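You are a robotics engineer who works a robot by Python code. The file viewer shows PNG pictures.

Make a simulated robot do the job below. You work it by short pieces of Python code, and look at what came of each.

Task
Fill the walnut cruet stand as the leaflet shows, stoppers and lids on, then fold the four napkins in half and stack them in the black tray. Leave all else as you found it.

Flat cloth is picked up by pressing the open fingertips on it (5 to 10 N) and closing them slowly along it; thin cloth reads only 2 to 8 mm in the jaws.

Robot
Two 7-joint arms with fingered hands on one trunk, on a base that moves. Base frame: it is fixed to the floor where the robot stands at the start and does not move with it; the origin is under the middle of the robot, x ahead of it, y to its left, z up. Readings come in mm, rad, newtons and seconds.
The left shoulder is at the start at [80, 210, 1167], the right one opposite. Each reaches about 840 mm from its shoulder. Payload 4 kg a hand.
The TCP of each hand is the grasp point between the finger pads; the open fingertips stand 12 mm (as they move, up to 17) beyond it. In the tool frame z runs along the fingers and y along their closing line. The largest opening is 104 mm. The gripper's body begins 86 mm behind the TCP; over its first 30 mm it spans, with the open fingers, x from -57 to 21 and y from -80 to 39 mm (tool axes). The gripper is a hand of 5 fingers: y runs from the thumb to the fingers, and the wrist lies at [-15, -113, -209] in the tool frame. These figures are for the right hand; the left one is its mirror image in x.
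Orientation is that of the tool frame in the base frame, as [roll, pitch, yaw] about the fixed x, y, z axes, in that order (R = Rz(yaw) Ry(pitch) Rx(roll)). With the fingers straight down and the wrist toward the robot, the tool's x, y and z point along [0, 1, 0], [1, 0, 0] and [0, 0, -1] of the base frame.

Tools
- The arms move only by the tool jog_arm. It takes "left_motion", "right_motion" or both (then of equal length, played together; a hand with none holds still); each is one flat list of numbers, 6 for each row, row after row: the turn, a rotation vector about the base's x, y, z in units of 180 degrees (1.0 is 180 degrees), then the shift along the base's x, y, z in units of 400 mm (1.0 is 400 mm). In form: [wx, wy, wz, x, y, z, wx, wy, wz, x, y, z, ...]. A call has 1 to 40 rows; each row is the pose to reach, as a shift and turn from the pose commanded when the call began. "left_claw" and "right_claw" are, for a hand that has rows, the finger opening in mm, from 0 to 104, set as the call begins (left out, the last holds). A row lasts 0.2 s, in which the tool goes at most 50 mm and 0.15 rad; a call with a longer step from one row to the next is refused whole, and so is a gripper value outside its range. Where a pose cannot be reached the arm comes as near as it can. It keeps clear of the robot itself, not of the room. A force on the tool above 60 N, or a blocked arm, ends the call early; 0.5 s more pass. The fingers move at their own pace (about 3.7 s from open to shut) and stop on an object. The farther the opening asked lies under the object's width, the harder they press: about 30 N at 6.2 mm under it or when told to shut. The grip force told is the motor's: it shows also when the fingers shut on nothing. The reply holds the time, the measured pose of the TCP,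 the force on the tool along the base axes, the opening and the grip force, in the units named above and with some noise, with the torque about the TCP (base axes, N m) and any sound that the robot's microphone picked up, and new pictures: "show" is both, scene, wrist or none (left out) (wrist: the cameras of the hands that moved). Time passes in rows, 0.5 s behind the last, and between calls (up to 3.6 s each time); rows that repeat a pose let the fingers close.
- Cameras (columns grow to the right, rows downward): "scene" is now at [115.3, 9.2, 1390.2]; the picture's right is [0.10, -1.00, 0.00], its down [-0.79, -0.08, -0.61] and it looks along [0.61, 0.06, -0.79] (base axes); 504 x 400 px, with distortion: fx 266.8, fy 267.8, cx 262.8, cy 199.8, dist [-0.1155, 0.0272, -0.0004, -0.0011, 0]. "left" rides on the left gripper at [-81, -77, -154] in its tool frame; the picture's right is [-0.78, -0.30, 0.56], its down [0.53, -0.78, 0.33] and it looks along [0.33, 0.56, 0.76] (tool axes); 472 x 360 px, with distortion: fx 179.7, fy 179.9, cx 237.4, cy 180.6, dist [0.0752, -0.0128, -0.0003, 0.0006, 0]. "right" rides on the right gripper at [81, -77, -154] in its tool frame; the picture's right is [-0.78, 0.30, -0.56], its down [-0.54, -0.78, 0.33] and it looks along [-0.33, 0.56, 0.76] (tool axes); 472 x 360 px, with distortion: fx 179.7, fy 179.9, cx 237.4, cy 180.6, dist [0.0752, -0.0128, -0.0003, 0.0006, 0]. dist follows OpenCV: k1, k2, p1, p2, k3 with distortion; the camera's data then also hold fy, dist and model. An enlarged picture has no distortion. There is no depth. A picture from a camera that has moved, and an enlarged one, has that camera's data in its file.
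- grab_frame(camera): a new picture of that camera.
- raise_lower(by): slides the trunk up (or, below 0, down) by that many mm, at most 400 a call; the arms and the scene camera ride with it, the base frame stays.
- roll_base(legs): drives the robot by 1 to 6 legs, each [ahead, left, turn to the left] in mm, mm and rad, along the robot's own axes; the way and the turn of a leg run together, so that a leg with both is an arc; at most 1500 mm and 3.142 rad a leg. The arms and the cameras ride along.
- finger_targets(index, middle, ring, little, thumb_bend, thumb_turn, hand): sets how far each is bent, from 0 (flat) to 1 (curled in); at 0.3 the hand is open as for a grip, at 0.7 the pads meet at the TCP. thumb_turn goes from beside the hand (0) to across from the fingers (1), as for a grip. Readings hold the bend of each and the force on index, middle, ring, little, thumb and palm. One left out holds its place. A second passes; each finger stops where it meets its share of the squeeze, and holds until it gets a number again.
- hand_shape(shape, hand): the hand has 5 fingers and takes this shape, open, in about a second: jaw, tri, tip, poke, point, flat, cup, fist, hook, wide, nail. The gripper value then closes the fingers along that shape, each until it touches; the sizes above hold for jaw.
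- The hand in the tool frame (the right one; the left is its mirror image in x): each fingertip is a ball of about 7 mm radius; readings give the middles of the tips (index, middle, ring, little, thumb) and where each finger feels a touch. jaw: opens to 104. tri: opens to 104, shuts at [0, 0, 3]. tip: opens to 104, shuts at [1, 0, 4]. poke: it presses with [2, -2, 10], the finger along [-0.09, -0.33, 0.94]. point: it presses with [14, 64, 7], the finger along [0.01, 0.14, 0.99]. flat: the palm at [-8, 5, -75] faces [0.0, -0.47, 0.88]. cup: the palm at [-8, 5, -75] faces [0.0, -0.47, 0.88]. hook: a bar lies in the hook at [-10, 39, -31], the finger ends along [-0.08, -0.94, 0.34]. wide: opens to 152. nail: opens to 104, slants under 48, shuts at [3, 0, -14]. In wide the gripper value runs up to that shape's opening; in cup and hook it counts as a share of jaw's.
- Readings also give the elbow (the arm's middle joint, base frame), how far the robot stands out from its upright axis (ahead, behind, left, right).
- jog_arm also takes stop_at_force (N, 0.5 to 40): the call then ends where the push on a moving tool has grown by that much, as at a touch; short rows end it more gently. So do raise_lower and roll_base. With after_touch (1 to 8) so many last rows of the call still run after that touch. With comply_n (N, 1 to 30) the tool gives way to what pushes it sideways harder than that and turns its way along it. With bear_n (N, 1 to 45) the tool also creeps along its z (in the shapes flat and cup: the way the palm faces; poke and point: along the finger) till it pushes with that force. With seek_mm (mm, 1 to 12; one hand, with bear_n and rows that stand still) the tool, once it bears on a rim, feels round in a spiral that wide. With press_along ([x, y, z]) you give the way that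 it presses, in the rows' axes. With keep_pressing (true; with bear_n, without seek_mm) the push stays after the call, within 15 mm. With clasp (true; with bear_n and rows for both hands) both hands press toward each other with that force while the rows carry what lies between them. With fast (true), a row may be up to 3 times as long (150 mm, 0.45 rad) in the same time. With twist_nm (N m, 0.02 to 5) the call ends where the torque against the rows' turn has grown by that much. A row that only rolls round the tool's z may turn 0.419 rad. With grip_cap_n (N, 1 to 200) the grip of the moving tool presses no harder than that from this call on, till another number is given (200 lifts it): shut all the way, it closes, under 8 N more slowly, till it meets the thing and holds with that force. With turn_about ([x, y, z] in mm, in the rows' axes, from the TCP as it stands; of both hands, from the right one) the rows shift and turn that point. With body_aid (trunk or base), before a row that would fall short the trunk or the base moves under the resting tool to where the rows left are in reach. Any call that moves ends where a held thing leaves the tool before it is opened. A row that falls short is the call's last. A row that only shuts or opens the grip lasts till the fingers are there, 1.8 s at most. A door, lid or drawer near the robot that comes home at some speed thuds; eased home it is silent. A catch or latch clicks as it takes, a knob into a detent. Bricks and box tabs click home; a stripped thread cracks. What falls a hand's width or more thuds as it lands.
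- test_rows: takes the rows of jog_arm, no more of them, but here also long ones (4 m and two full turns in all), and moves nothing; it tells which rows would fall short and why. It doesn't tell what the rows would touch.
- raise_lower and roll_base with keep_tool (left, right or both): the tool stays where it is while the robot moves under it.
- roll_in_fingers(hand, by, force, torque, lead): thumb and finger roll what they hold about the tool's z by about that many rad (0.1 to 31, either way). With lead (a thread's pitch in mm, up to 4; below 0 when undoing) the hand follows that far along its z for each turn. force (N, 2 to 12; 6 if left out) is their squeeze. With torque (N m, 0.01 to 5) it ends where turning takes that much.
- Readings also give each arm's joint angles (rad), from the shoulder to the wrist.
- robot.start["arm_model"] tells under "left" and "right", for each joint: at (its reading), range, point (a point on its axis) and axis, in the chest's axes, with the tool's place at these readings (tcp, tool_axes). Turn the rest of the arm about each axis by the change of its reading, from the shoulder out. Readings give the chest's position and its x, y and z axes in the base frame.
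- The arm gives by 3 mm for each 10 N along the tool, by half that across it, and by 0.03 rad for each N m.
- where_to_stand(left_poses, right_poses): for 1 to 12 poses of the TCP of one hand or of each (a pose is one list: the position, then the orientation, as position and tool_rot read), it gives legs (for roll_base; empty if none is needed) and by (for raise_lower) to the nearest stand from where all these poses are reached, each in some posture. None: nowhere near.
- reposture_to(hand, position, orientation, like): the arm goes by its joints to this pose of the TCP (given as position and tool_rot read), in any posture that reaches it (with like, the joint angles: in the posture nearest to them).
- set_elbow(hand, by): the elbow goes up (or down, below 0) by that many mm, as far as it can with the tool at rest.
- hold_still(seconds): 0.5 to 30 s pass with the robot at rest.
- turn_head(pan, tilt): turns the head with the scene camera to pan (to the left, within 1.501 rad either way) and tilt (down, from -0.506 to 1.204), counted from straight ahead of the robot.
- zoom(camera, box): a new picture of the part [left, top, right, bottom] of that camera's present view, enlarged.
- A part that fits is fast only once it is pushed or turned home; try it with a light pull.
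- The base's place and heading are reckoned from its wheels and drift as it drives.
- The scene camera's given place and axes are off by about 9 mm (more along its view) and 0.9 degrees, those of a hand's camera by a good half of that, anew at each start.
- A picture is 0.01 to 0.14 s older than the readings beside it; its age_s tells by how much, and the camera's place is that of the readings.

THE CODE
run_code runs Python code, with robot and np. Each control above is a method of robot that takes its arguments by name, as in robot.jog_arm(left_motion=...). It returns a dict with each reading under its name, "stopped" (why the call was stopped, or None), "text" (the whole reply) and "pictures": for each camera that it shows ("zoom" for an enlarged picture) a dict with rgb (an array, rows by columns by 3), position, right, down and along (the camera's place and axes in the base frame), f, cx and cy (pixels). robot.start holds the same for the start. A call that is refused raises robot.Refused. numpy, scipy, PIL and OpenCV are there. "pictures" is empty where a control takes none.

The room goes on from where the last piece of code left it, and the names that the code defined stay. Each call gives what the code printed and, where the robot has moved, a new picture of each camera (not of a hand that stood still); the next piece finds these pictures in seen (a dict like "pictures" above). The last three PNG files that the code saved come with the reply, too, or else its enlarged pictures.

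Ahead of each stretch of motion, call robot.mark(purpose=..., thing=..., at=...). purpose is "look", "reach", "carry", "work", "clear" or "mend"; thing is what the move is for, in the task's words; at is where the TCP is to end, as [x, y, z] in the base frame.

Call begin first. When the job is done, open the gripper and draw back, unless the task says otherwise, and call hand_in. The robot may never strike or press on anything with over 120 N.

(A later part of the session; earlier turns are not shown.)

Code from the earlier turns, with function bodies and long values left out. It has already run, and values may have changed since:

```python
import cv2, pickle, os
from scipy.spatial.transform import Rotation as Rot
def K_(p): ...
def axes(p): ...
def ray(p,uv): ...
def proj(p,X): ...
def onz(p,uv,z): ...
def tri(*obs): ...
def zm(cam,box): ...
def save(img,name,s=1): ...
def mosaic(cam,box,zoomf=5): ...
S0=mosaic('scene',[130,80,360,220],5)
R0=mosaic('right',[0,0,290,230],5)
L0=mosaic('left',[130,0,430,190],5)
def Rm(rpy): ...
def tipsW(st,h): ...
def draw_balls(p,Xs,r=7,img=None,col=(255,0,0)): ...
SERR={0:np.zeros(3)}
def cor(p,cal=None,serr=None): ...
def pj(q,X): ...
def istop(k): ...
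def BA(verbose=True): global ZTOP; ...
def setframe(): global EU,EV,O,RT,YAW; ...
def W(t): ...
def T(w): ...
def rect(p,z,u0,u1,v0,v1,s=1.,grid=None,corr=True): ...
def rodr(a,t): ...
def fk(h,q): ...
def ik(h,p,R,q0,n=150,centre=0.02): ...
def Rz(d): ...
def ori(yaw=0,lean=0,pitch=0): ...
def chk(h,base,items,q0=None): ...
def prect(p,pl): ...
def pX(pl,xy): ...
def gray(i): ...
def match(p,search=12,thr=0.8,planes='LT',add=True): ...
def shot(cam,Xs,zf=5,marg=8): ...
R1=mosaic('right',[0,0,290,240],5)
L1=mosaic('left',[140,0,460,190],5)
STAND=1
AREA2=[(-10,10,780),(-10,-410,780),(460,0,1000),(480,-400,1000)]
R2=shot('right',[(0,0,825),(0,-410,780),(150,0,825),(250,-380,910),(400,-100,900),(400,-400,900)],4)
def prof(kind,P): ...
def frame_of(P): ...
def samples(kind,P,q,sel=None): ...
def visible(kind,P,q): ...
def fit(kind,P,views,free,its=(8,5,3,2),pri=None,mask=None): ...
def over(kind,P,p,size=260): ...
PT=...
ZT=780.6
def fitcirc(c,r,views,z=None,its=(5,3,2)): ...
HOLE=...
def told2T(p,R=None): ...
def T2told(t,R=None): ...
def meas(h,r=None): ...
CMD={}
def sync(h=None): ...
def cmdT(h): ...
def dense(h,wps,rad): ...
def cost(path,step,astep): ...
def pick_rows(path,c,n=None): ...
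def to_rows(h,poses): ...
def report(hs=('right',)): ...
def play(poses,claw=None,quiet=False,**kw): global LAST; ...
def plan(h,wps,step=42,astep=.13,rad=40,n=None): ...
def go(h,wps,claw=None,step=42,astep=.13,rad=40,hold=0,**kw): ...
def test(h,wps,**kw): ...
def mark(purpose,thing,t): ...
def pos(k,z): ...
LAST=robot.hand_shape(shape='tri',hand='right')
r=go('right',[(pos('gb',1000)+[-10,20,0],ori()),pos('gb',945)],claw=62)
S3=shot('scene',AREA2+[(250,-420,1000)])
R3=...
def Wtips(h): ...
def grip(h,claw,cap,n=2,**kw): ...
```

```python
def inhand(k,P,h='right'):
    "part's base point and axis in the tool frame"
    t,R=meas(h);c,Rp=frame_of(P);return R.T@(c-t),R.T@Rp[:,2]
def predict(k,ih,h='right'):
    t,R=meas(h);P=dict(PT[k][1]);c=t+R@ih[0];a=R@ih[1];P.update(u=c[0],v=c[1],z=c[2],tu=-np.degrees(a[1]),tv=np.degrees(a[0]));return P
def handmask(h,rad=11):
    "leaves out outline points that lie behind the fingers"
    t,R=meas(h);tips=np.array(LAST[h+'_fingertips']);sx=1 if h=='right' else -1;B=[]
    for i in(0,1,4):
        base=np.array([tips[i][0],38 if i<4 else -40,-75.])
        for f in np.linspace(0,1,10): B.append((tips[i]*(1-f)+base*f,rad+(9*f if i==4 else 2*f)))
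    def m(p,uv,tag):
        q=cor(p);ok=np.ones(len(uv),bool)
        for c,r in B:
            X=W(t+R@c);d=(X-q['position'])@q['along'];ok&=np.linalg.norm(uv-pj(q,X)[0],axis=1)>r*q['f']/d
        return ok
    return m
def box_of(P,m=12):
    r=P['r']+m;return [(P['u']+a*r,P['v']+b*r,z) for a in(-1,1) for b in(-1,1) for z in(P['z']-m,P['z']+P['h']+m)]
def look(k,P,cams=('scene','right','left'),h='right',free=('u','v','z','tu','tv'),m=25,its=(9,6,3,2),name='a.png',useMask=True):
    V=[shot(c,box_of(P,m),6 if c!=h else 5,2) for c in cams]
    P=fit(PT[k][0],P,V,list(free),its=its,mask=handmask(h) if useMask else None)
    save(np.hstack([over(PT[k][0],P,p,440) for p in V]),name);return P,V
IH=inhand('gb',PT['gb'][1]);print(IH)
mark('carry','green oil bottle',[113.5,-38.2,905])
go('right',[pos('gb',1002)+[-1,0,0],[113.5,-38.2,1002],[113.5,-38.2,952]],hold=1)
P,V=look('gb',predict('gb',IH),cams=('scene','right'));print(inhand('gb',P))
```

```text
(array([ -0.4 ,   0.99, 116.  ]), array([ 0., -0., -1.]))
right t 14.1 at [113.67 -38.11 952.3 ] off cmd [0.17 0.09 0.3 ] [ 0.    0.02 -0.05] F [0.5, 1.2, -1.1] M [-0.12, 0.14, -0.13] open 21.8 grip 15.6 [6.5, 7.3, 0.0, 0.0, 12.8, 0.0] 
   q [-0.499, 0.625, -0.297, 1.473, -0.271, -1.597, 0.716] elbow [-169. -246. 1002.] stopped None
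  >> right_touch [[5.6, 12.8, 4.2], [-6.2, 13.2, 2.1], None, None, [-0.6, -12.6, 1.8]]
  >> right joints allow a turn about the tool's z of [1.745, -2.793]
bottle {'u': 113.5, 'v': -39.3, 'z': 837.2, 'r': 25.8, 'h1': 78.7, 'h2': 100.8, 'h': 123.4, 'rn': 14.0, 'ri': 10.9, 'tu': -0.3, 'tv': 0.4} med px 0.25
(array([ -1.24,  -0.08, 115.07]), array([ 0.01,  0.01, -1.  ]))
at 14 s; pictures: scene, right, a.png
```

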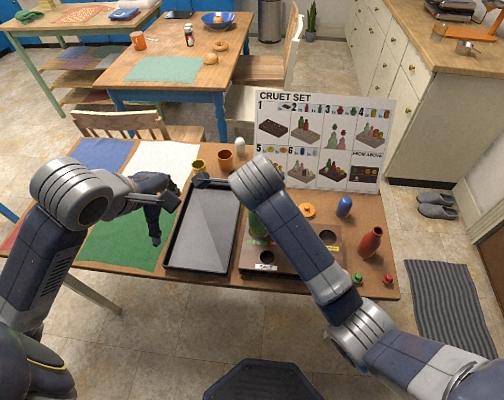

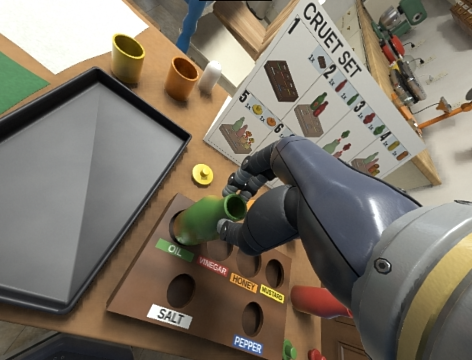

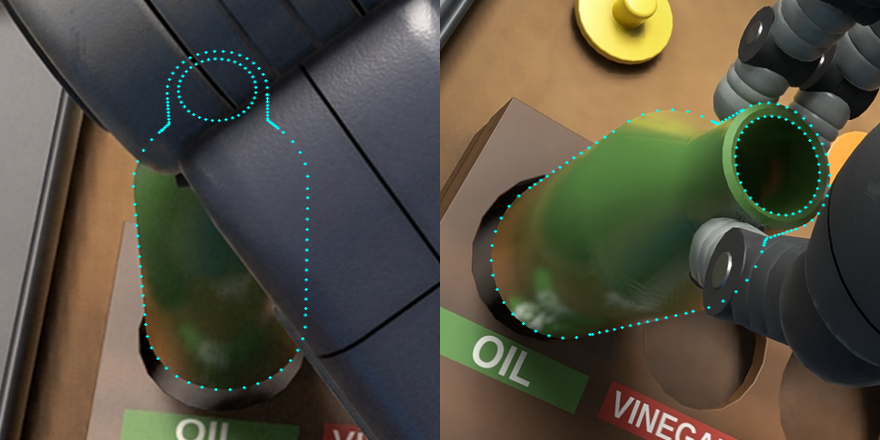

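```python
R4=shot('right',[(0,0,825),(0,-270,825),(150,0,825),(320,0,790),(450,0,1000),(450,-300,1000)],4);match(R4)
sol=BA();setframe()
for k,h in HOLE.items(): HOLE[k]=fitcirc(h[:2],h[2],[S3,R2,R1,L1]);print(k,HOLE[k])
print(fitcirc(HOLE['salt'][:2],19.5,[R4]),fitcirc(HOLE['pep'][:2],21.5,[R4]))
P=fit('bottle',P,V,['u','v','z','tu','tv'],its=(4,2),mask=handmask('right'));print(meas('right')[0],cmdT('right')[0])
```

```text
right [('L', 20, array([ 3.29, -0.77], dtype=float32)), ('T', 16, array([0.58, 0.32], dtype=float32))]
scene [-4.21 -4.6  21.01  0.25  0.37  0.21] sd [0.59 0.56 0.87 0.03 0.03 0.02]
left [-2.25  0.36  5.49  0.09  0.07  0.36] sd [0.47 0.46 0.84 0.03 0.03 0.03]
right [ 4.91  6.88  2.39 -0.5  -0.42 -0.08] sd [0.5  0.44 0.81 0.02 0.02 0.02]
ztop 825.06 sd 0.76 stands {1: array([-0.44, -0.05,  0.1 ])}
scene 50 rms px 0.73; right 50 rms px 0.67; left 65 rms px 0.99; scene 45 rms px 0.14; scene 59 rms px 0.11; right 41 rms px 0.24; left 46 rms px 0.17; scene 39 rms px 0.2; right 33 rms px 0.26; left 18 rms px 0.29; scene 61 rms px 0.17; right 20 rms px 0.19; right 36 rms px 0.22; 
gb [114.52 -38.31  27.56]
rb [ 114.45 -102.21   25.53]
oj [ 114.32 -166.12   28.45]
yj [ 114.24 -230.07   24.39]
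salt [ 38.49 -70.15  19.55]
pep [  38.23 -197.99   21.45]
[ 38.65 -69.86  19.41] [  38.52 -197.6    21.34]
bottle {'u': 113.4, 'v': -39.4, 'z': 837.3, 'r': 25.8, 'h1': 78.7, 'h2': 100.8, 'h': 123.4, 'rn': 14.0, 'ri': 10.9, 'tu': -0.4, 'tv': 0.4} med px 0.25
[113.64 -38.11 952.3 ] [113.47 -38.2  952.  ]
at 14 s; pictures: 232_zoom.png, 233_zoom.png, 234_zoom.png
```

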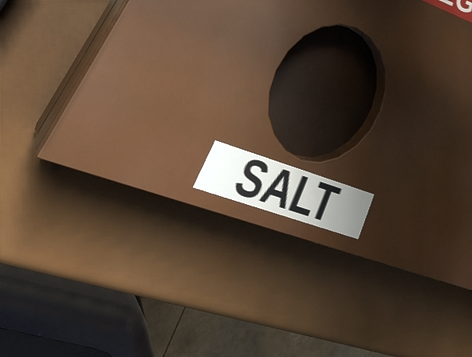

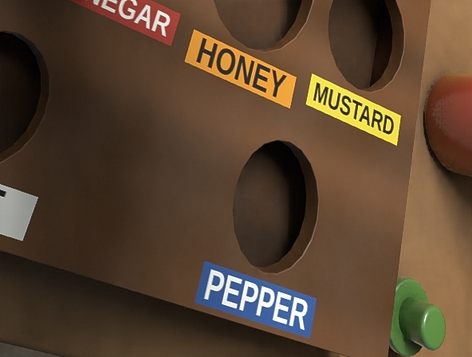

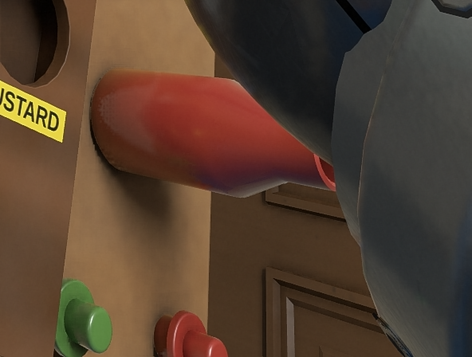

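```python
c=cmdT('right')[0]+[1.0,1.1,0]
go('right',[[c[0],c[1],944],[c[0],c[1],900]],step=6,rad=3,stop_at_force=5)
print(LAST['right_fingertips'])
```

```text
right t 16.6 at [115.1  -37.85 916.8 ] off cmd [ 0.63 -0.75 16.8 ] [ 0.    0.02 -0.05] F [-1.5, 0.8, 4.0] M [0.09, -0.03, -0.31] open 21.1 grip 14.7 [6.9, 6.3, 0.0, 0.0, 13.4, 0.0] 
   q [-0.494, 0.569, -0.302, 1.422, -0.284, -1.497, 0.747] elbow [-181. -254.  993.] stopped stopped in row 9 (right hand): the force on the tool changed by as much as was asked; the commanded pose now lies on the row's line, as far along as the tool got
  >> right_touch [[7.1, 11.8, 3.9], [-7.2, 11.4, 2.9], None, None, [0.3, -14.1, 2.2]]
  >> right joints allow a turn about the tool's z of [1.745, -2.618]
  >> stopped in row 9 (right hand) the force on the tool changed by as much as was asked; the commanded pose now lies on the row's line, as far along as the tool got
[[8.5, 15.1, 3.8], [-9.7, 15.3, 3.0], [-24.8, -4.3, -65.1], [-37.4, -6.9, -71.4], [-1.0, -18.2, 2.1]]
at 17 s; pictures: scene, right
```

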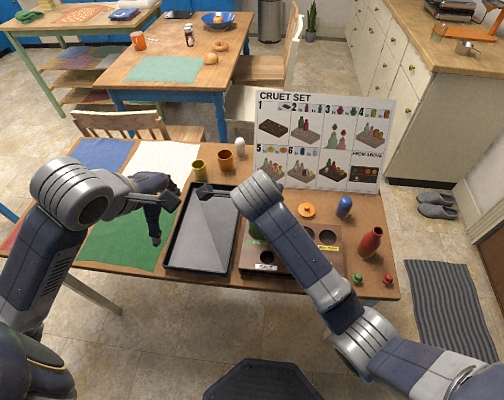

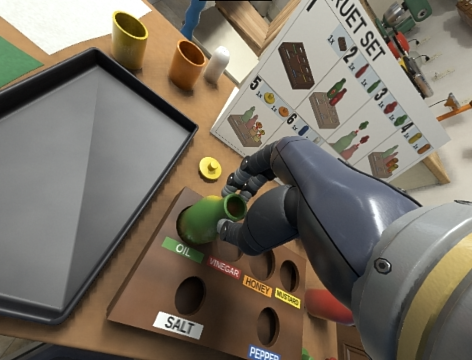

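```python
IH=inhand('gb',P) if False else (np.array([-1.2,-.1,115.1]),np.array([0,0,-1.]))
P2,V2=look('gb',predict('gb',IH),cams=('scene','right'),its=(5,3,2))
# front face of the stand, seen from the start views
def face(p,u,s=4):
    q=cor(p);Vv,Z=np.meshgrid(np.arange(10,-280,-1/s),np.arange(835,770,-1/s));uv=pj(q,W(np.c_[np.full(Z.size,u),Vv.ravel(),Z.ravel()]))
    im=cv2.remap(p['rgb'],uv[:,0].reshape(Z.shape).astype(np.float32),uv[:,1].reshape(Z.shape).astype(np.float32),cv2.INTER_LINEAR)
    im=(255*(im/255.)**.45).astype(np.uint8)
    for z in range(780,831,10):
        y=int((835-z)*s);cv2.line(im,(0,y),(30,y),(0,255,255));cv2.line(im,(500,y),(520,y),(0,255,255));cv2.putText(im,str(z),(522,y+4),0,.4,(0,255,255))
    return im
save(np.vstack([face(S0,0),face(L0,0),face(S0,155.7),face(R0,155.7)]),'b.png')
```

```text
bottle {'u': 113.3, 'v': -39.3, 'z': 802.1, 'r': 25.8, 'h1': 78.7, 'h2': 100.8, 'h': 123.4, 'rn': 14.0, 'ri': 10.9, 'tu': -0.6, 'tv': 1.0} med px 0.2
at 17 s; pictures: a.png, b.png
```

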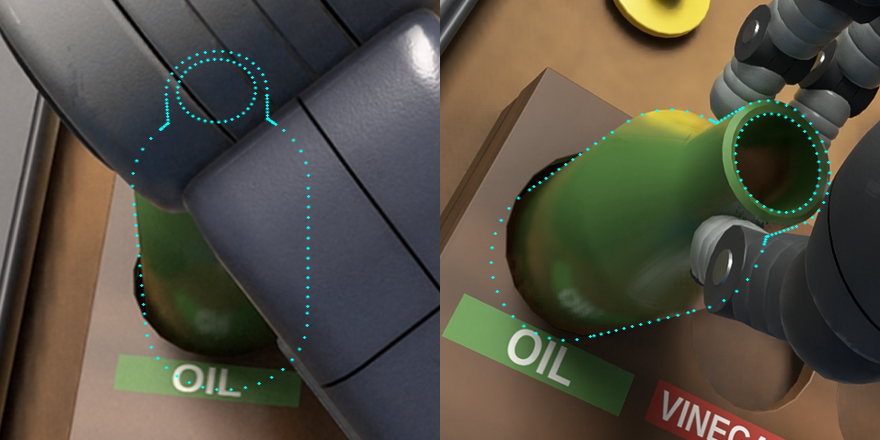

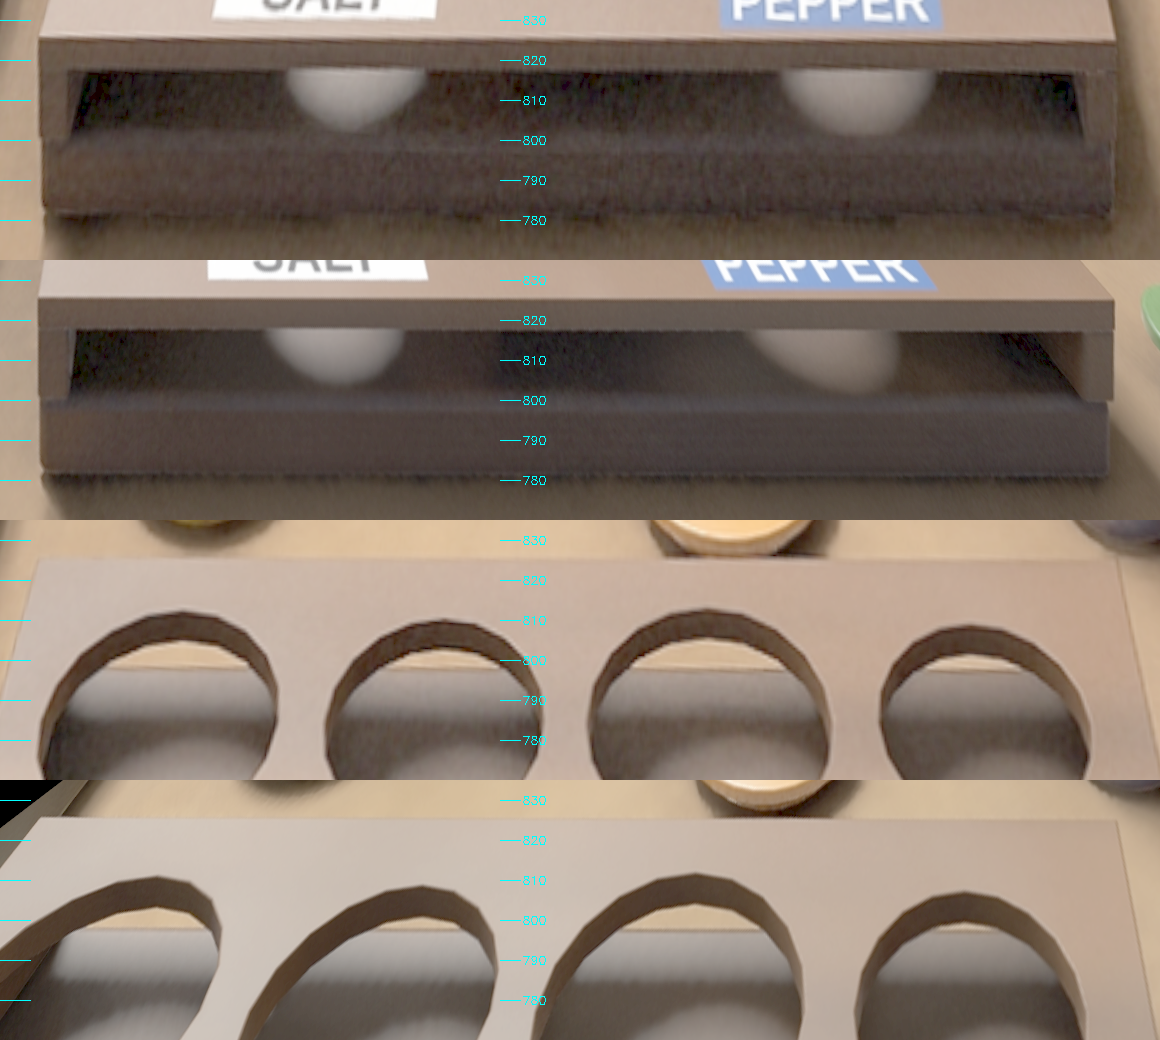

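```python
ZF=801.
def release(h,claw,wps,purpose='reach',thing='',**kw):
    ps=plan(h,wps,**kw);return play({h:[cmdT(h)]+ps},claw)
c=cmdT('right')[0]
mark('clear','green oil bottle',[c[0],c[1],955])
g=pos('rb',886.5)+[-1,0,0]
play({'right':[cmdT('right')]},50,quiet=True)
mark('reach','red vinegar bottle',g)
go('right',[([c[0],c[1],965],ori()),[g[0],g[1],950],g],rad=25)
grip('right',18,15)
IH=inhand('rb',PT['rb'][1]);print(IH)
```

```text
right t 20.8 at [ 103.57 -345.72  886.4 ] off cmd [-0.44 -0.32 -0.1 ] [ 0.    0.02 -0.04] F [0.0, 0.7, 2.2] M [-0.06, 0.21, -0.05] open 50.2 grip 0.1 [0.0, 0.0, 0.0, 0.1, 0.1, 0.0] 
   q [0.129, 0.187, 0.019, 1.794, 0.086, -1.34, -0.134] elbow [-276. -323.  958.] stopped None
  >> right joints allow a turn about the tool's z of [3.316, -3.316]
right t 22.3 at [ 103.49 -345.6   885.7 ] off cmd [-0.52 -0.2  -0.8 ] [ 0.    0.02 -0.04] F [0.3, 0.9, 1.3] M [-0.06, 0.12, -0.09] open 21.2 grip 14.8 [7.1, 7.4, 0.1, 0.0, 12.9, 0.1] 
   q [0.129, 0.185, 0.019, 1.794, 0.086, -1.337, -0.134] elbow [-277. -322.  958.] stopped None
  >> left_mean force [0.13, 0.25, -0.31]
  >> right_mean force [0.08, 1.25, 1.28]
  >> right_touch [[7.7, 13.0, 4.5], [-5.5, 12.7, 4.2], None, None, [0.5, -13.3, 2.1]]
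  >> right joints allow a turn about the tool's z of [3.316, -3.316]
[[9.0, 16.5, 4.2], [-9.0, 17.4, 4.0], [-25.6, -7.3, -61.6], [-36.0, -7.8, -66.6], [-0.3, -18.7, 1.9]]
(array([  0.2 ,   1.56, 105.1 ]), array([ 0., -0., -1.]))
at 22 s; pictures: scene, right
```

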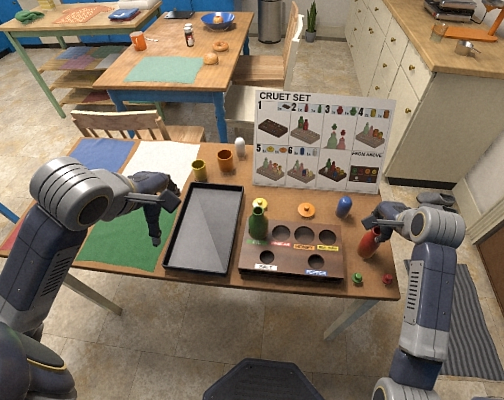

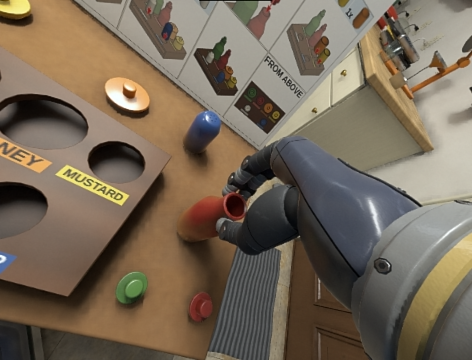

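```python
def above(z0):
    "mask: only outline points of the part that are above the stand's top"
    def m(p,uv,tag): return (tag!=0)
    return m
Pg=dict(PT['gb'][1]);Pg.update(u=114,v=-39,z=801)
Vg=[shot('scene',box_of(Pg,25),6,2),shot('left',box_of(Pg,25),6,2)]
Pg=fit('bottle',Pg,Vg,['u','v','z'],mask=above(825),its=(6,3,2));PT['gb']=('bottle',Pg)
save(np.hstack([over('bottle',Pg,p,400) for p in Vg]),'b.png')
mark('carry','red vinegar bottle',[114,-102.2,906])
c=cmdT('right')[0]
go('right',[[c[0],c[1],962],[114.2,-102,962],[114.2,-102,940]],rad=30,hold=1)
P,V=look('rb',predict('rb',IH),cams=('scene','right'));print(inhand('rb',P),HOLE['rb'])
```

```text
bottle {'u': 113.8, 'v': -39.2, 'z': 800.4, 'r': 25.8, 'h1': 78.7, 'h2': 100.8, 'h': 123.4, 'rn': 14.0, 'ri': 10.9} med px 0.26
right t 24.7 at [ 113.39 -101.56  939.8 ] off cmd [-0.81  0.44 -0.2 ] [ 0.    0.02 -0.04] F [0.0, 1.7, 1.5] M [-0.36, 0.18, -0.03] open 21.0 grip 15.1 [7.3, 7.2, 0.1, 0.0, 12.8, 0.1] 
   q [-0.38, 0.49, -0.253, 1.621, -0.253, -1.564, 0.578] elbow [-195. -276.  983.] stopped None
  >> right_touch [[7.3, 12.1, 4.4], [-6.4, 12.3, 3.8], None, None, [0.4, -12.9, 1.9]]
  >> right joints allow a turn about the tool's z of [2.443, -3.142]
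bottle {'u': 112.7, 'v': -99.8, 'z': 835.8, 'r': 23.8, 'h1': 68.5, 'h2': 90.6, 'h': 113.3, 'rn': 14.0, 'ri': 10.8, 'tu': 0.6, 'tv': 0.8} med px 0.27
(array([  1.79,  -0.61, 104.04]), array([-0.01,  0.01, -1.  ])) [ 114.45 -102.21   25.53]
at 25 s; pictures: scene, right, b.png, a.png
```

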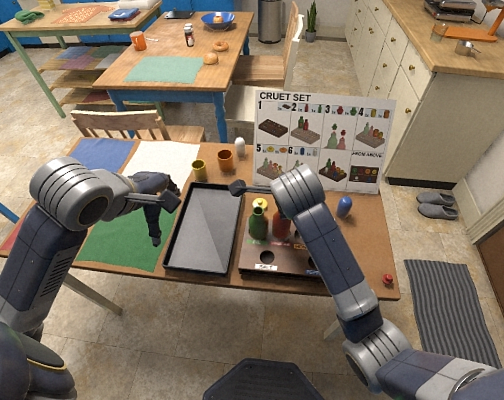

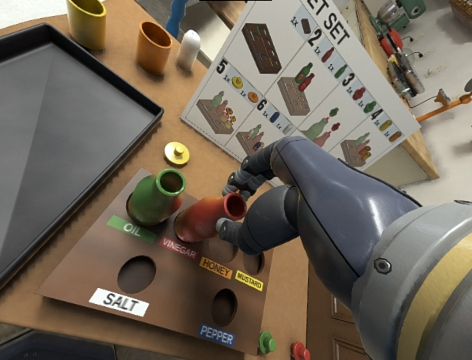

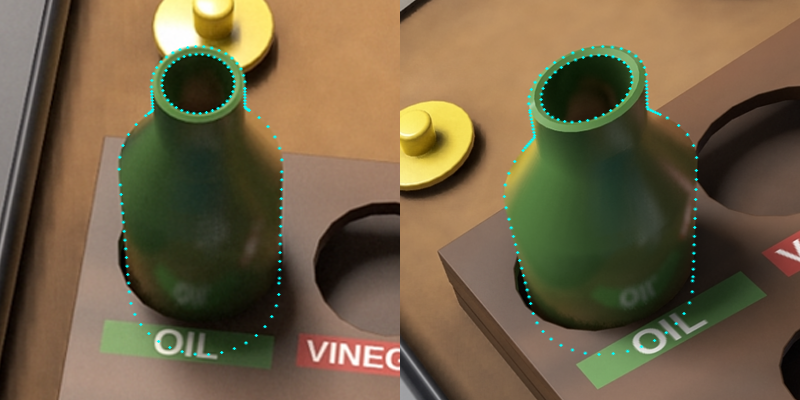

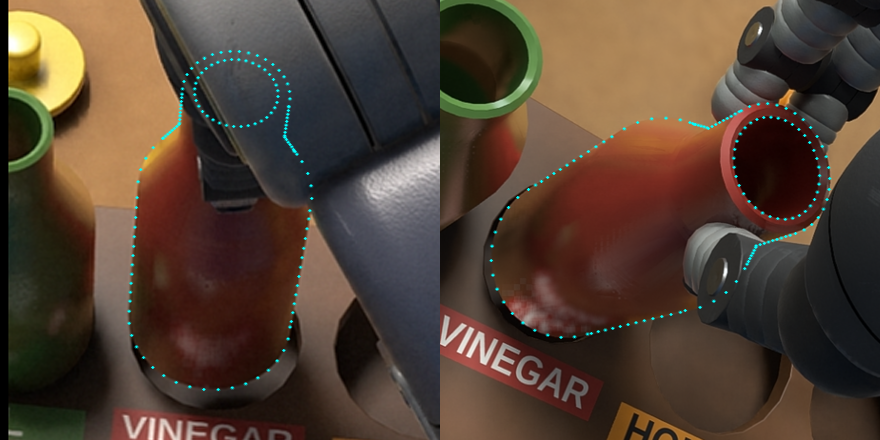

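```python
c=cmdT('right')[0]+[1.6,-2.3,0]
go('right',[[c[0],c[1],935],[c[0],c[1],901]],step=5,rad=2,stop_at_force=5)
print(LAST['right_fingertips'])
```

```text
right t 27.4 at [ 115.41 -104.03  905.3 ] off cmd [-0.39  0.27  4.3 ] [ 0.    0.02 -0.04] F [0.0, 3.4, 0.8] M [-0.42, -0.05, -0.24] open 21.4 grip 14.0 [7.1, 5.8, 0.0, 0.0, 12.4, 0.0] 
   q [-0.37, 0.431, -0.255, 1.573, -0.264, -1.456, 0.595] elbow [-211. -284.  976.] stopped stopped in row 10 (right hand): the force on the tool changed by as much as was asked; the commanded pose now lies on the row's line, as far along as the tool got
  >> right_touch [[6.7, 13.2, 4.6], [-6.1, 12.4, 2.9], None, None, [0.3, -12.4, 2.1]]
  >> right joints allow a turn about the tool's z of [2.269, -2.967]
  >> stopped in row 10 (right hand) the force on the tool changed by as much as was asked; the commanded pose now lies on the row's line, as far along as the tool got
[[9.0, 16.5, 4.2], [-9.0, 15.9, 3.3], [-25.1, -5.0, -64.7], [-37.2, -4.8, -71.9], [-0.3, -18.7, 1.9]]
at 27 s; pictures: scene, right
```

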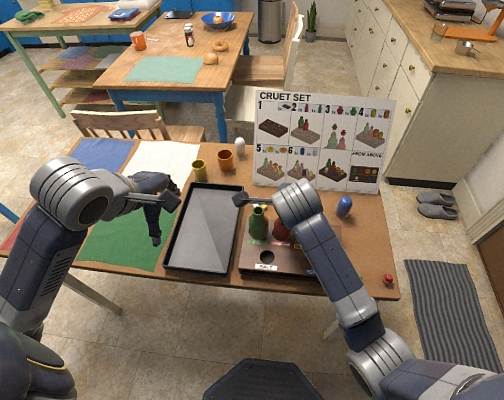

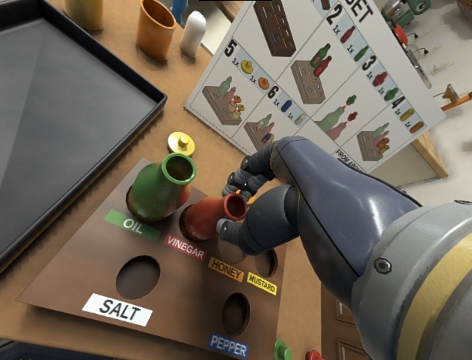

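```python
c=cmdT('right')[0]
mark('clear','red vinegar bottle',[c[0],c[1],945])
play({'right':[cmdT('right')]},42,quiet=True)
g=pos('gst',808)
mark('reach','green stopper',g)
go('right',[([c[0],c[1],955],ori()),[g[0],g[1],905],[g[0],g[1],830]],rad=30,hold=1)
P,V=look('gst',PT['gst'][1],cams=('scene','right'),free=('u','v','z'),its=(6,3,2))
Pr=dict(PT['rb'][1]);Pr.update(u=114,v=-102,z=800.4)
Vr=[shot('scene',box_of(Pr,25),6,2),shot('left',box_of(Pr,25),6,2)]
Pr=fit('bottle',Pr,Vr,['u','v','z'],mask=above(825),its=(6,3,2));PT['rb']=('bottle',Pr)
save(np.hstack([over('bottle',Pr,p,400) for p in Vr]),'b.png')
```

```text
right t 31.5 at [  15.73 -312.76  829.1 ] off cmd [-0.57 -0.55 -0.9 ] [ 0.    0.02 -0.04] F [-0.1, 1.2, 1.5] M [-0.16, 0.1, -0.09] open 42.7 grip 0.1 [0.1, 0.0, 0.1, 0.0, 0.1, 0.0] 
   q [0.026, -0.197, 0.021, 1.946, 0.031, -1.101, -0.044] elbow [-391. -316.  966.] stopped None
  >> right joints allow a turn about the tool's z of [1.571, -1.745]
plug {'u': 16.2, 'v': -312.3, 'z': 780.4, 'rp': 9.5, 'h1': 10.5, 'h2': 14.9, 'h': 30.5, 'r': 13.8, 'rn': 7.5} med px 0.24
bottle {'u': 116.7, 'v': -103.8, 'z': 796.5, 'r': 23.8, 'h1': 68.5, 'h2': 90.6, 'h': 113.3, 'rn': 14.0, 'ri': 10.8} med px 0.47
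at 31 s; pictures: scene, right, a.png, b.png
```

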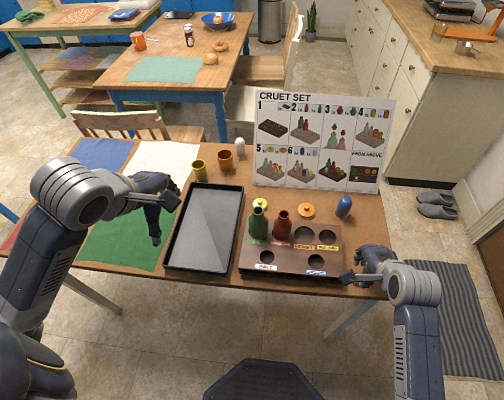

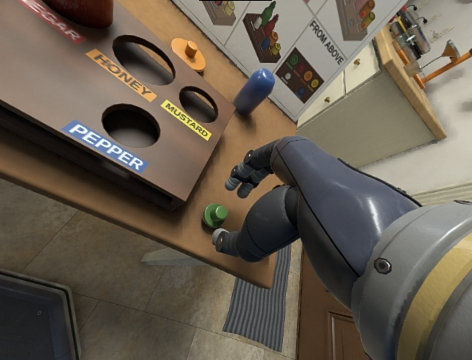

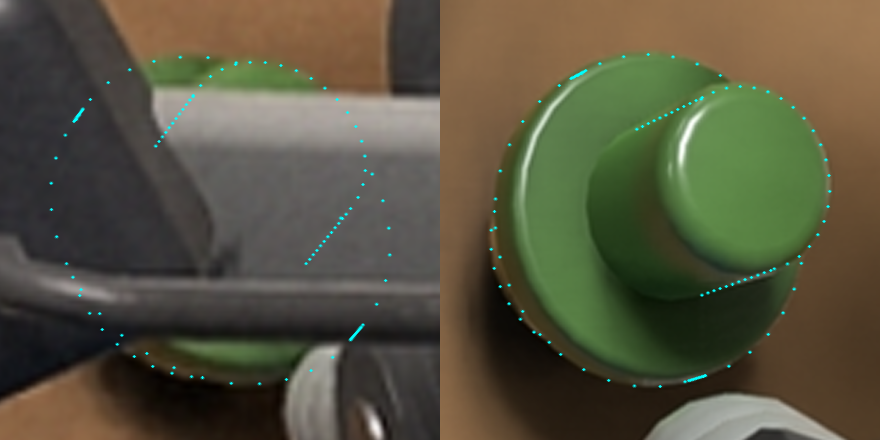

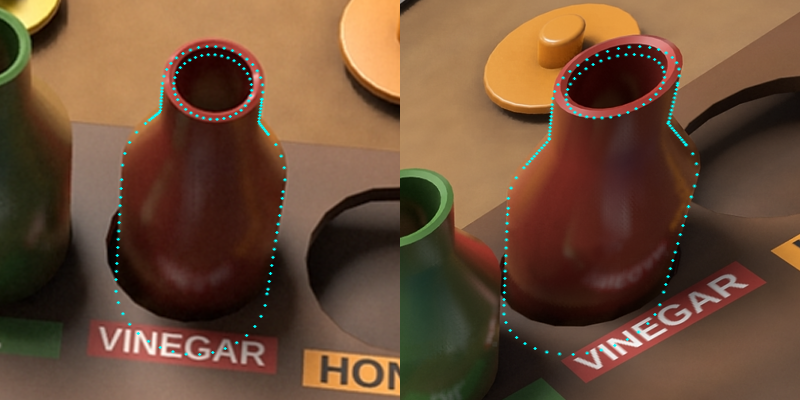

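```python
Pr.update(u=115.5,v=-103.5,z=800.4)
Pr=fit('bottle',Pr,Vr,['u','v'],mask=above(825),its=(5,3,2));Pr=fit('bottle',Pr,Vr,['u','v','z'],mask=above(825),its=(2,2));PT['rb']=('bottle',Pr)
save(np.hstack([over('bottle',Pr,p,400) for p in Vr]),'b.png')
PT['gst']=('plug',P);sync('right')
go('right',[(pos('gst',808)+[-.8,.2,0],ori())],claw=30,step=12)
grip('right',4,10)
IH=inhand('gst',PT['gst'][1]);print(IH)
P,V=look('gst',PT['gst'][1],cams=('right',),free=('u','v','z','tu','tv'),its=(6,3,2))
```

```text
bottle {'u': 116.7, 'v': -103.9, 'z': 800.4, 'r': 23.8, 'h1': 68.5, 'h2': 90.6, 'h': 113.3, 'rn': 14.0, 'ri': 10.8} med px 0.36
bottle {'u': 116.6, 'v': -103.8, 'z': 800.5, 'r': 23.8, 'h1': 68.5, 'h2': 90.6, 'h': 113.3, 'rn': 14.0, 'ri': 10.8} med px 0.27
right t 32.7 at [  15.47 -312.51  808.1 ] off cmd [ 0.02 -0.42  0.1 ] [ 0.    0.02 -0.04] F [1.5, 0.5, 0.3] M [-0.08, 0.07, 0.02] open 30.5 grip 0.1 [0.1, 0.0, 0.0, 0.0, 0.1, 0.1] 
   q [0.024, -0.215, 0.021, 1.887, 0.031, -1.025, -0.045] elbow [-396. -317.  968.] stopped None
  >> right joints allow a turn about the tool's z of [1.745, -1.92]
right t 34.2 at [  15.37 -312.5   808.1 ] off cmd [-0.08 -0.4   0.1 ] [ 0.    0.02 -0.04] F [0.8, 0.6, 1.1] M [-0.09, 0.01, -0.11] open 9.8 grip 7.0 [3.7, 2.0, 0.0, 0.1, 5.4, 0.0] 
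   q [0.024, -0.215, 0.021, 1.887, 0.031, -1.025, -0.044] elbow [-396. -317.  968.] stopped None
  >> left_mean force [-0.33, 1.54, -1.12]
  >> right_mean force [1.18, 0.53, 0.86]
  >> right_touch [[5.1, 6.7, 5.0], [-5.5, 5.8, 3.0], None, None, [-0.7, -6.5, 2.9]]
  >> right joints allow a turn about the tool's z of [1.745, -1.92]
[[7.9, 11.5, 3.9], [-8.9, 9.2, 4.5], [-24.4, -6.6, -60.1], [-35.7, -6.8, -66.7], [0.5, -13.5, 3.6]]
(array([ 0.2 ,  0.89, 27.75]), array([ 0., -0., -1.]))
Traceback (most recent call last):
  File "code26", line 9, in <module>
    P,V=look('gst',PT['gst'][1],cams=('right',),free=('u','v','z','tu','tv'),its=(6,3,2))
        ~~~~^^^^^^^^^^^^^^^^^^^^^^^^^^^^^^^^^^^^^^^^^^^^^^^^^^^^^^^^^^^^^^^^^^^^^^^^^^^^^
  File "code18", line 23, in look
    P=fit(PT[k][0],P,V,list(free),its=its,mask=handmask(h) if useMask else None)
  File "code13", line 59, in fit
    sol=least_squares(res,[P[k] for k in free],loss='cauchy',f_scale=max(.6,sr/4));P.update(zip(free,[float(a) for a in sol.x]))
                           ~^^^
KeyError: 'tu'
at 34 s; pictures: scene, right, b.png
```

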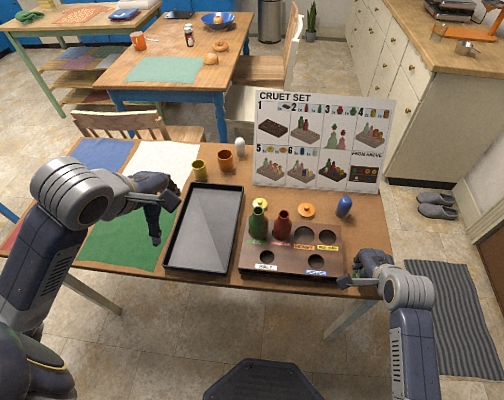

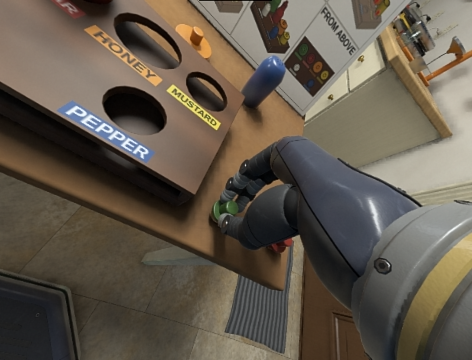

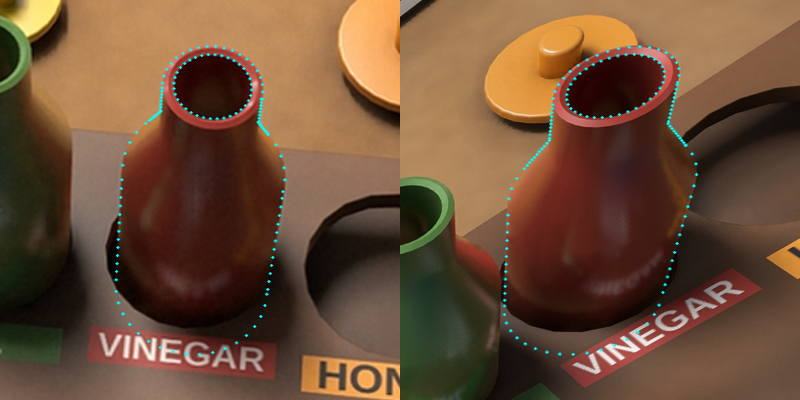

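```python
for k in PT: PT[k][1].setdefault('tu',0.);PT[k][1].setdefault('tv',0.)
m=pos('gb',PT['gb'][1]['z']+PT['gb'][1]['h']);print(m)
mark('carry','green stopper',m+[0,0,17])
c=cmdT('right')[0]
go('right',[[c[0],c[1],880],[70,-200,975],[m[0]-.8,m[1],978],[m[0]-.8,m[1],958]],claw=0,grip_cap_n=12,rad=35,hold=1)
print(LAST['right_fingertips'])
P,V=look('gst',predict('gst',IH),cams=('right','left'),its=(9,6,3,2));print(inhand('gst',P))
Vb=[shot(c,box_of(PT['gb'][1],25),6,2) for c in('right','left')]
save(Vb[0]['rgb'],'b.png');save(Vb[1]['rgb'],'c.png')
```

```text
[113.83 -39.17 923.81]
right t 37.3 at [113.26 -38.56 957.9 ] off cmd [ 0.24  0.61 -0.1 ] [ 0.   -0.09  0.36] F [0.6, 0.8, 2.9] M [-0.09, 0.31, -0.02] open 10.3 grip 8.1 [5.6, 3.2, 0.0, 0.0, 6.7, 0.0] 
   q [-0.501, 0.632, -0.288, 1.484, -0.269, -1.609, 0.7] elbow [-169. -245. 1003.] stopped None
  >> right_touch [[5.7, 7.0, 4.3], [-4.8, 5.8, 2.3], None, None, [-0.3, -7.3, 3.3]]
  >> right joints allow a turn about the tool's z of [1.745, -2.793]
[[8.6, 10.4, 3.6], [-10.1, 7.8, 2.7], [-25.5, -4.1, -66.4], [-36.2, -5.6, -70.4], [0.2, -12.5, 2.3]]
plug {'u': 113.5, 'v': -38.0, 'z': 931.8, 'rp': 9.5, 'h1': 10.5, 'h2': 14.9, 'h': 30.5, 'r': 13.8, 'rn': 7.5, 'tu': -1.8, 'tv': 1.5} med px 0.21
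(array([ 0.52,  0.18, 26.1 ]), array([ 0.03,  0.03, -1.  ]))
at 37 s; pictures: scene, right, a.png, b.png, c.png
```

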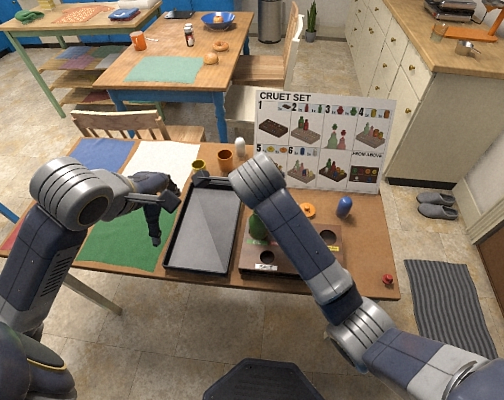

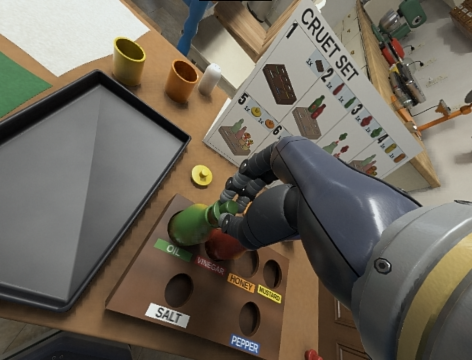

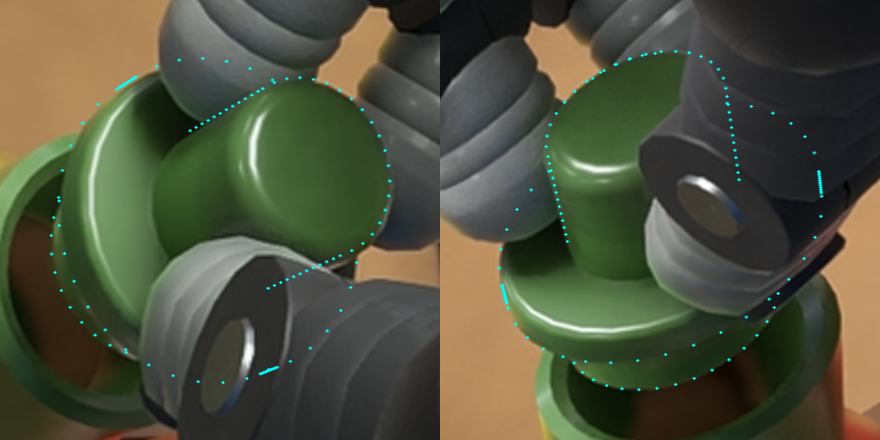

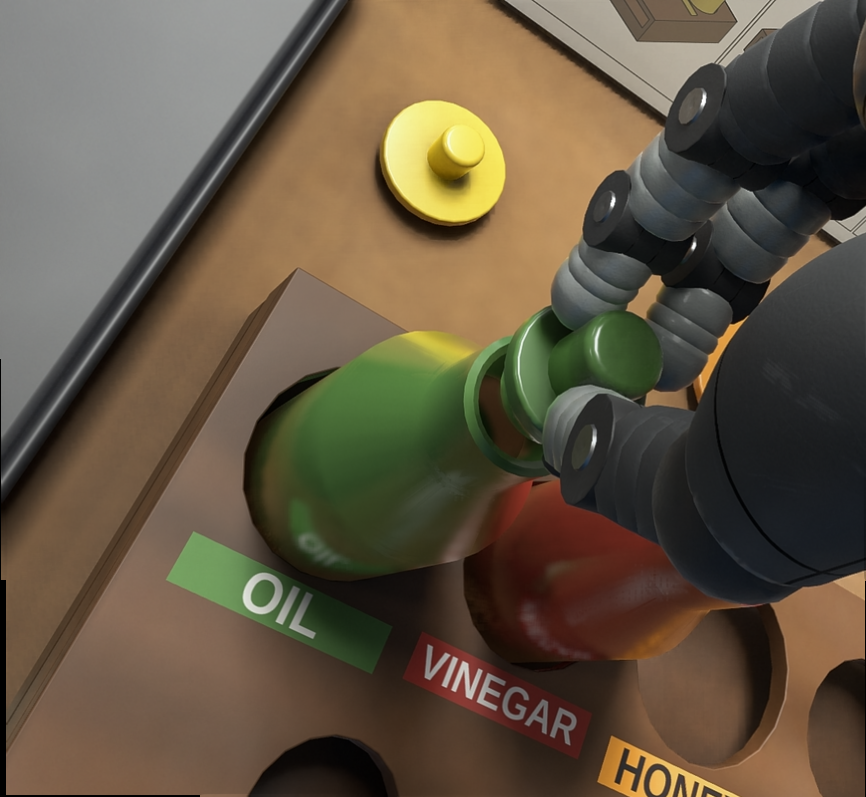

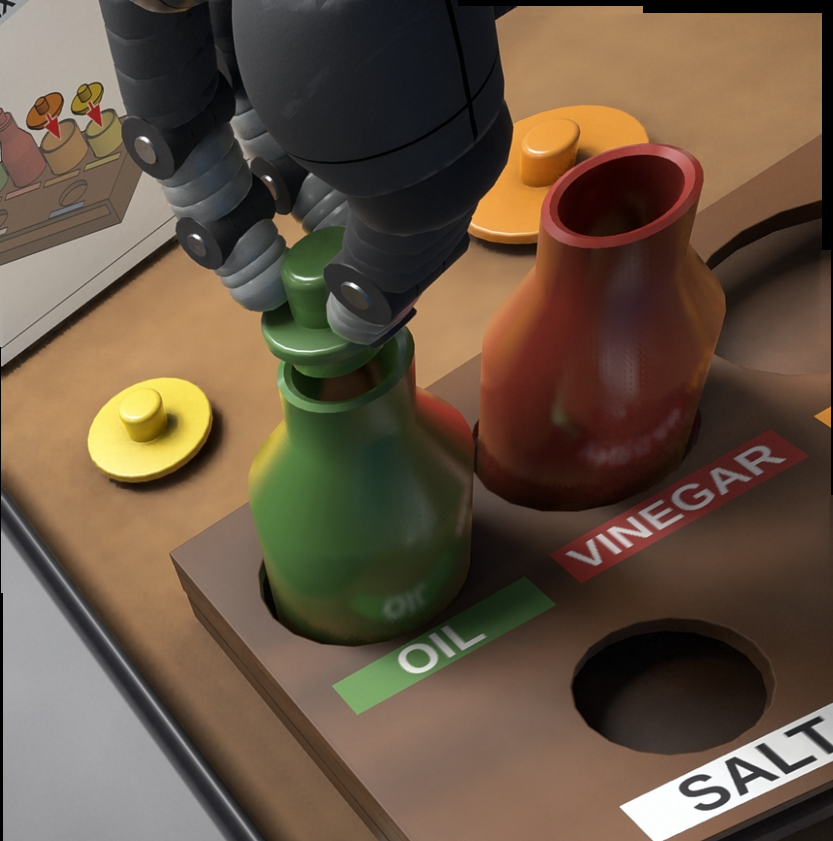

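```python
hm=handmask('right')
Pb=fit('bottle',PT['gb'][1],Vb,['u','v'],its=(4,2),mask=lambda p,uv,tag:hm(p,uv,tag)&((tag==3)|(tag==-1)|(tag==102)))
print(fitcirc(HOLE['salt'][:2],19.5,[Vb[1]]),HOLE['salt'])
def aligned(P,target,h='right'):
    "commanded pose that sets the part's base point at target, upright"
    t,R=meas(h);ct,cR=cmdT(h);c,Rp=frame_of(P);a=Rp[:,2];ax=np.cross(a,[0,0,1.]);D=Rot.from_rotvec(ax).as_matrix()
    return np.array(target)+D@(t-c)+(ct-t),D@cR
m=np.array([Pb['u'],Pb['v'],923.8])
a=aligned(P,m+[0,0,3]);b=aligned(P,m+[0,0,-10.5-4]);print(a[0],b[0])
mark('work','green stopper',b[0]+[0,0,4])
go('right',[a,b],step=3,rad=1,stop_at_force=6);print(LAST['right_fingertips'])
```

```text
bottle {'u': 113.8, 'v': -39.0, 'z': 800.4, 'r': 25.8, 'h1': 78.7, 'h2': 100.8, 'h': 123.4, 'rn': 14.0, 'ri': 10.9, 'tu': 0.0, 'tv': 0.0} med px 0.27
[ 38.94 -69.63  19.46] [ 38.49 -70.15  19.55]
[112.63 -40.9  952.96] [112.63 -40.9  935.46]
right t 40.2 at [113.82 -40.07 940.4 ] off cmd [1.19 0.83 4.94] [ 0.12 -0.45  0.38] F [0.0, 1.4, 1.5] M [-0.21, 0.12, -0.07] open 9.5 grip 12.0 [8.1, 4.7, 0.1, 0.0, 9.5, 0.0] 
   q [-0.489, 0.564, -0.29, 1.503, -0.283, -1.518, 0.724] elbow [-182. -255.  993.] stopped stopped in row 10 (right hand): the force on the tool changed by as much as was asked; the commanded pose now lies on the row's line, as far along as the tool got
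  >> right_touch [[6.0, 7.1, 4.0], [-4.6, 5.1, 3.1], None, None, [0.0, -7.3, 3.2]]
  >> right joints allow a turn about the tool's z of [1.92, -2.793]
  >> stopped in row 10 (right hand) the force on the tool changed by as much as was asked; the commanded pose now lies on the row's line, as far along as the tool got
[[9.2, 10.5, 4.0], [-10.1, 7.8, 2.7], [-25.5, -4.1, -66.4], [-36.2, -5.6, -70.4], [0.2, -12.5, 2.3]]
at 40 s; pictures: scene, right
```

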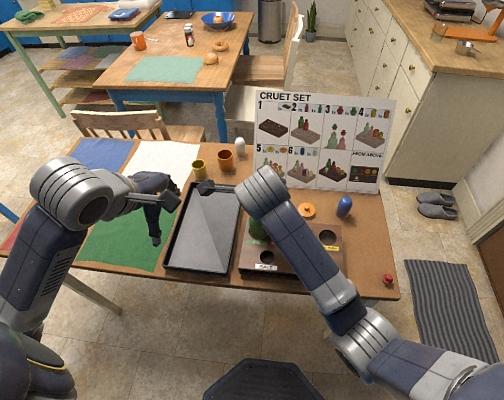

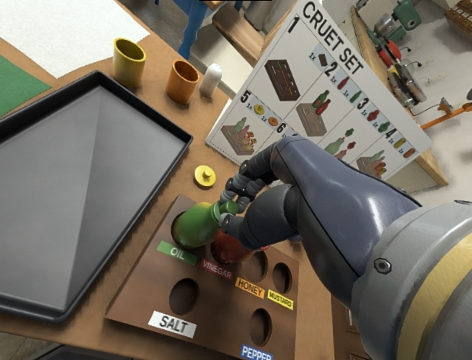

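```python
IH=(np.array([.5,.2,26.1]),np.array([.03,.03,-1.]))
P,V=look('gst',predict('gst',IH),cams=('right','left'),its=(5,3,2));print(inhand('gst',P))
save(V[1]['rgb'],'b.png',1.5)
```

```text
plug {'u': 112.1, 'v': -37.0, 'z': 922.4, 'rp': 9.5, 'h1': 10.5, 'h2': 14.9, 'h': 30.5, 'r': 13.8, 'rn': 7.5, 'tu': -1.1, 'tv': -7.9} med px 0.46
(array([ 2.52, -2.29, 17.99]), array([ 0.05, -0.1 , -0.99]))
at 40 s; pictures: a.png, b.png
```

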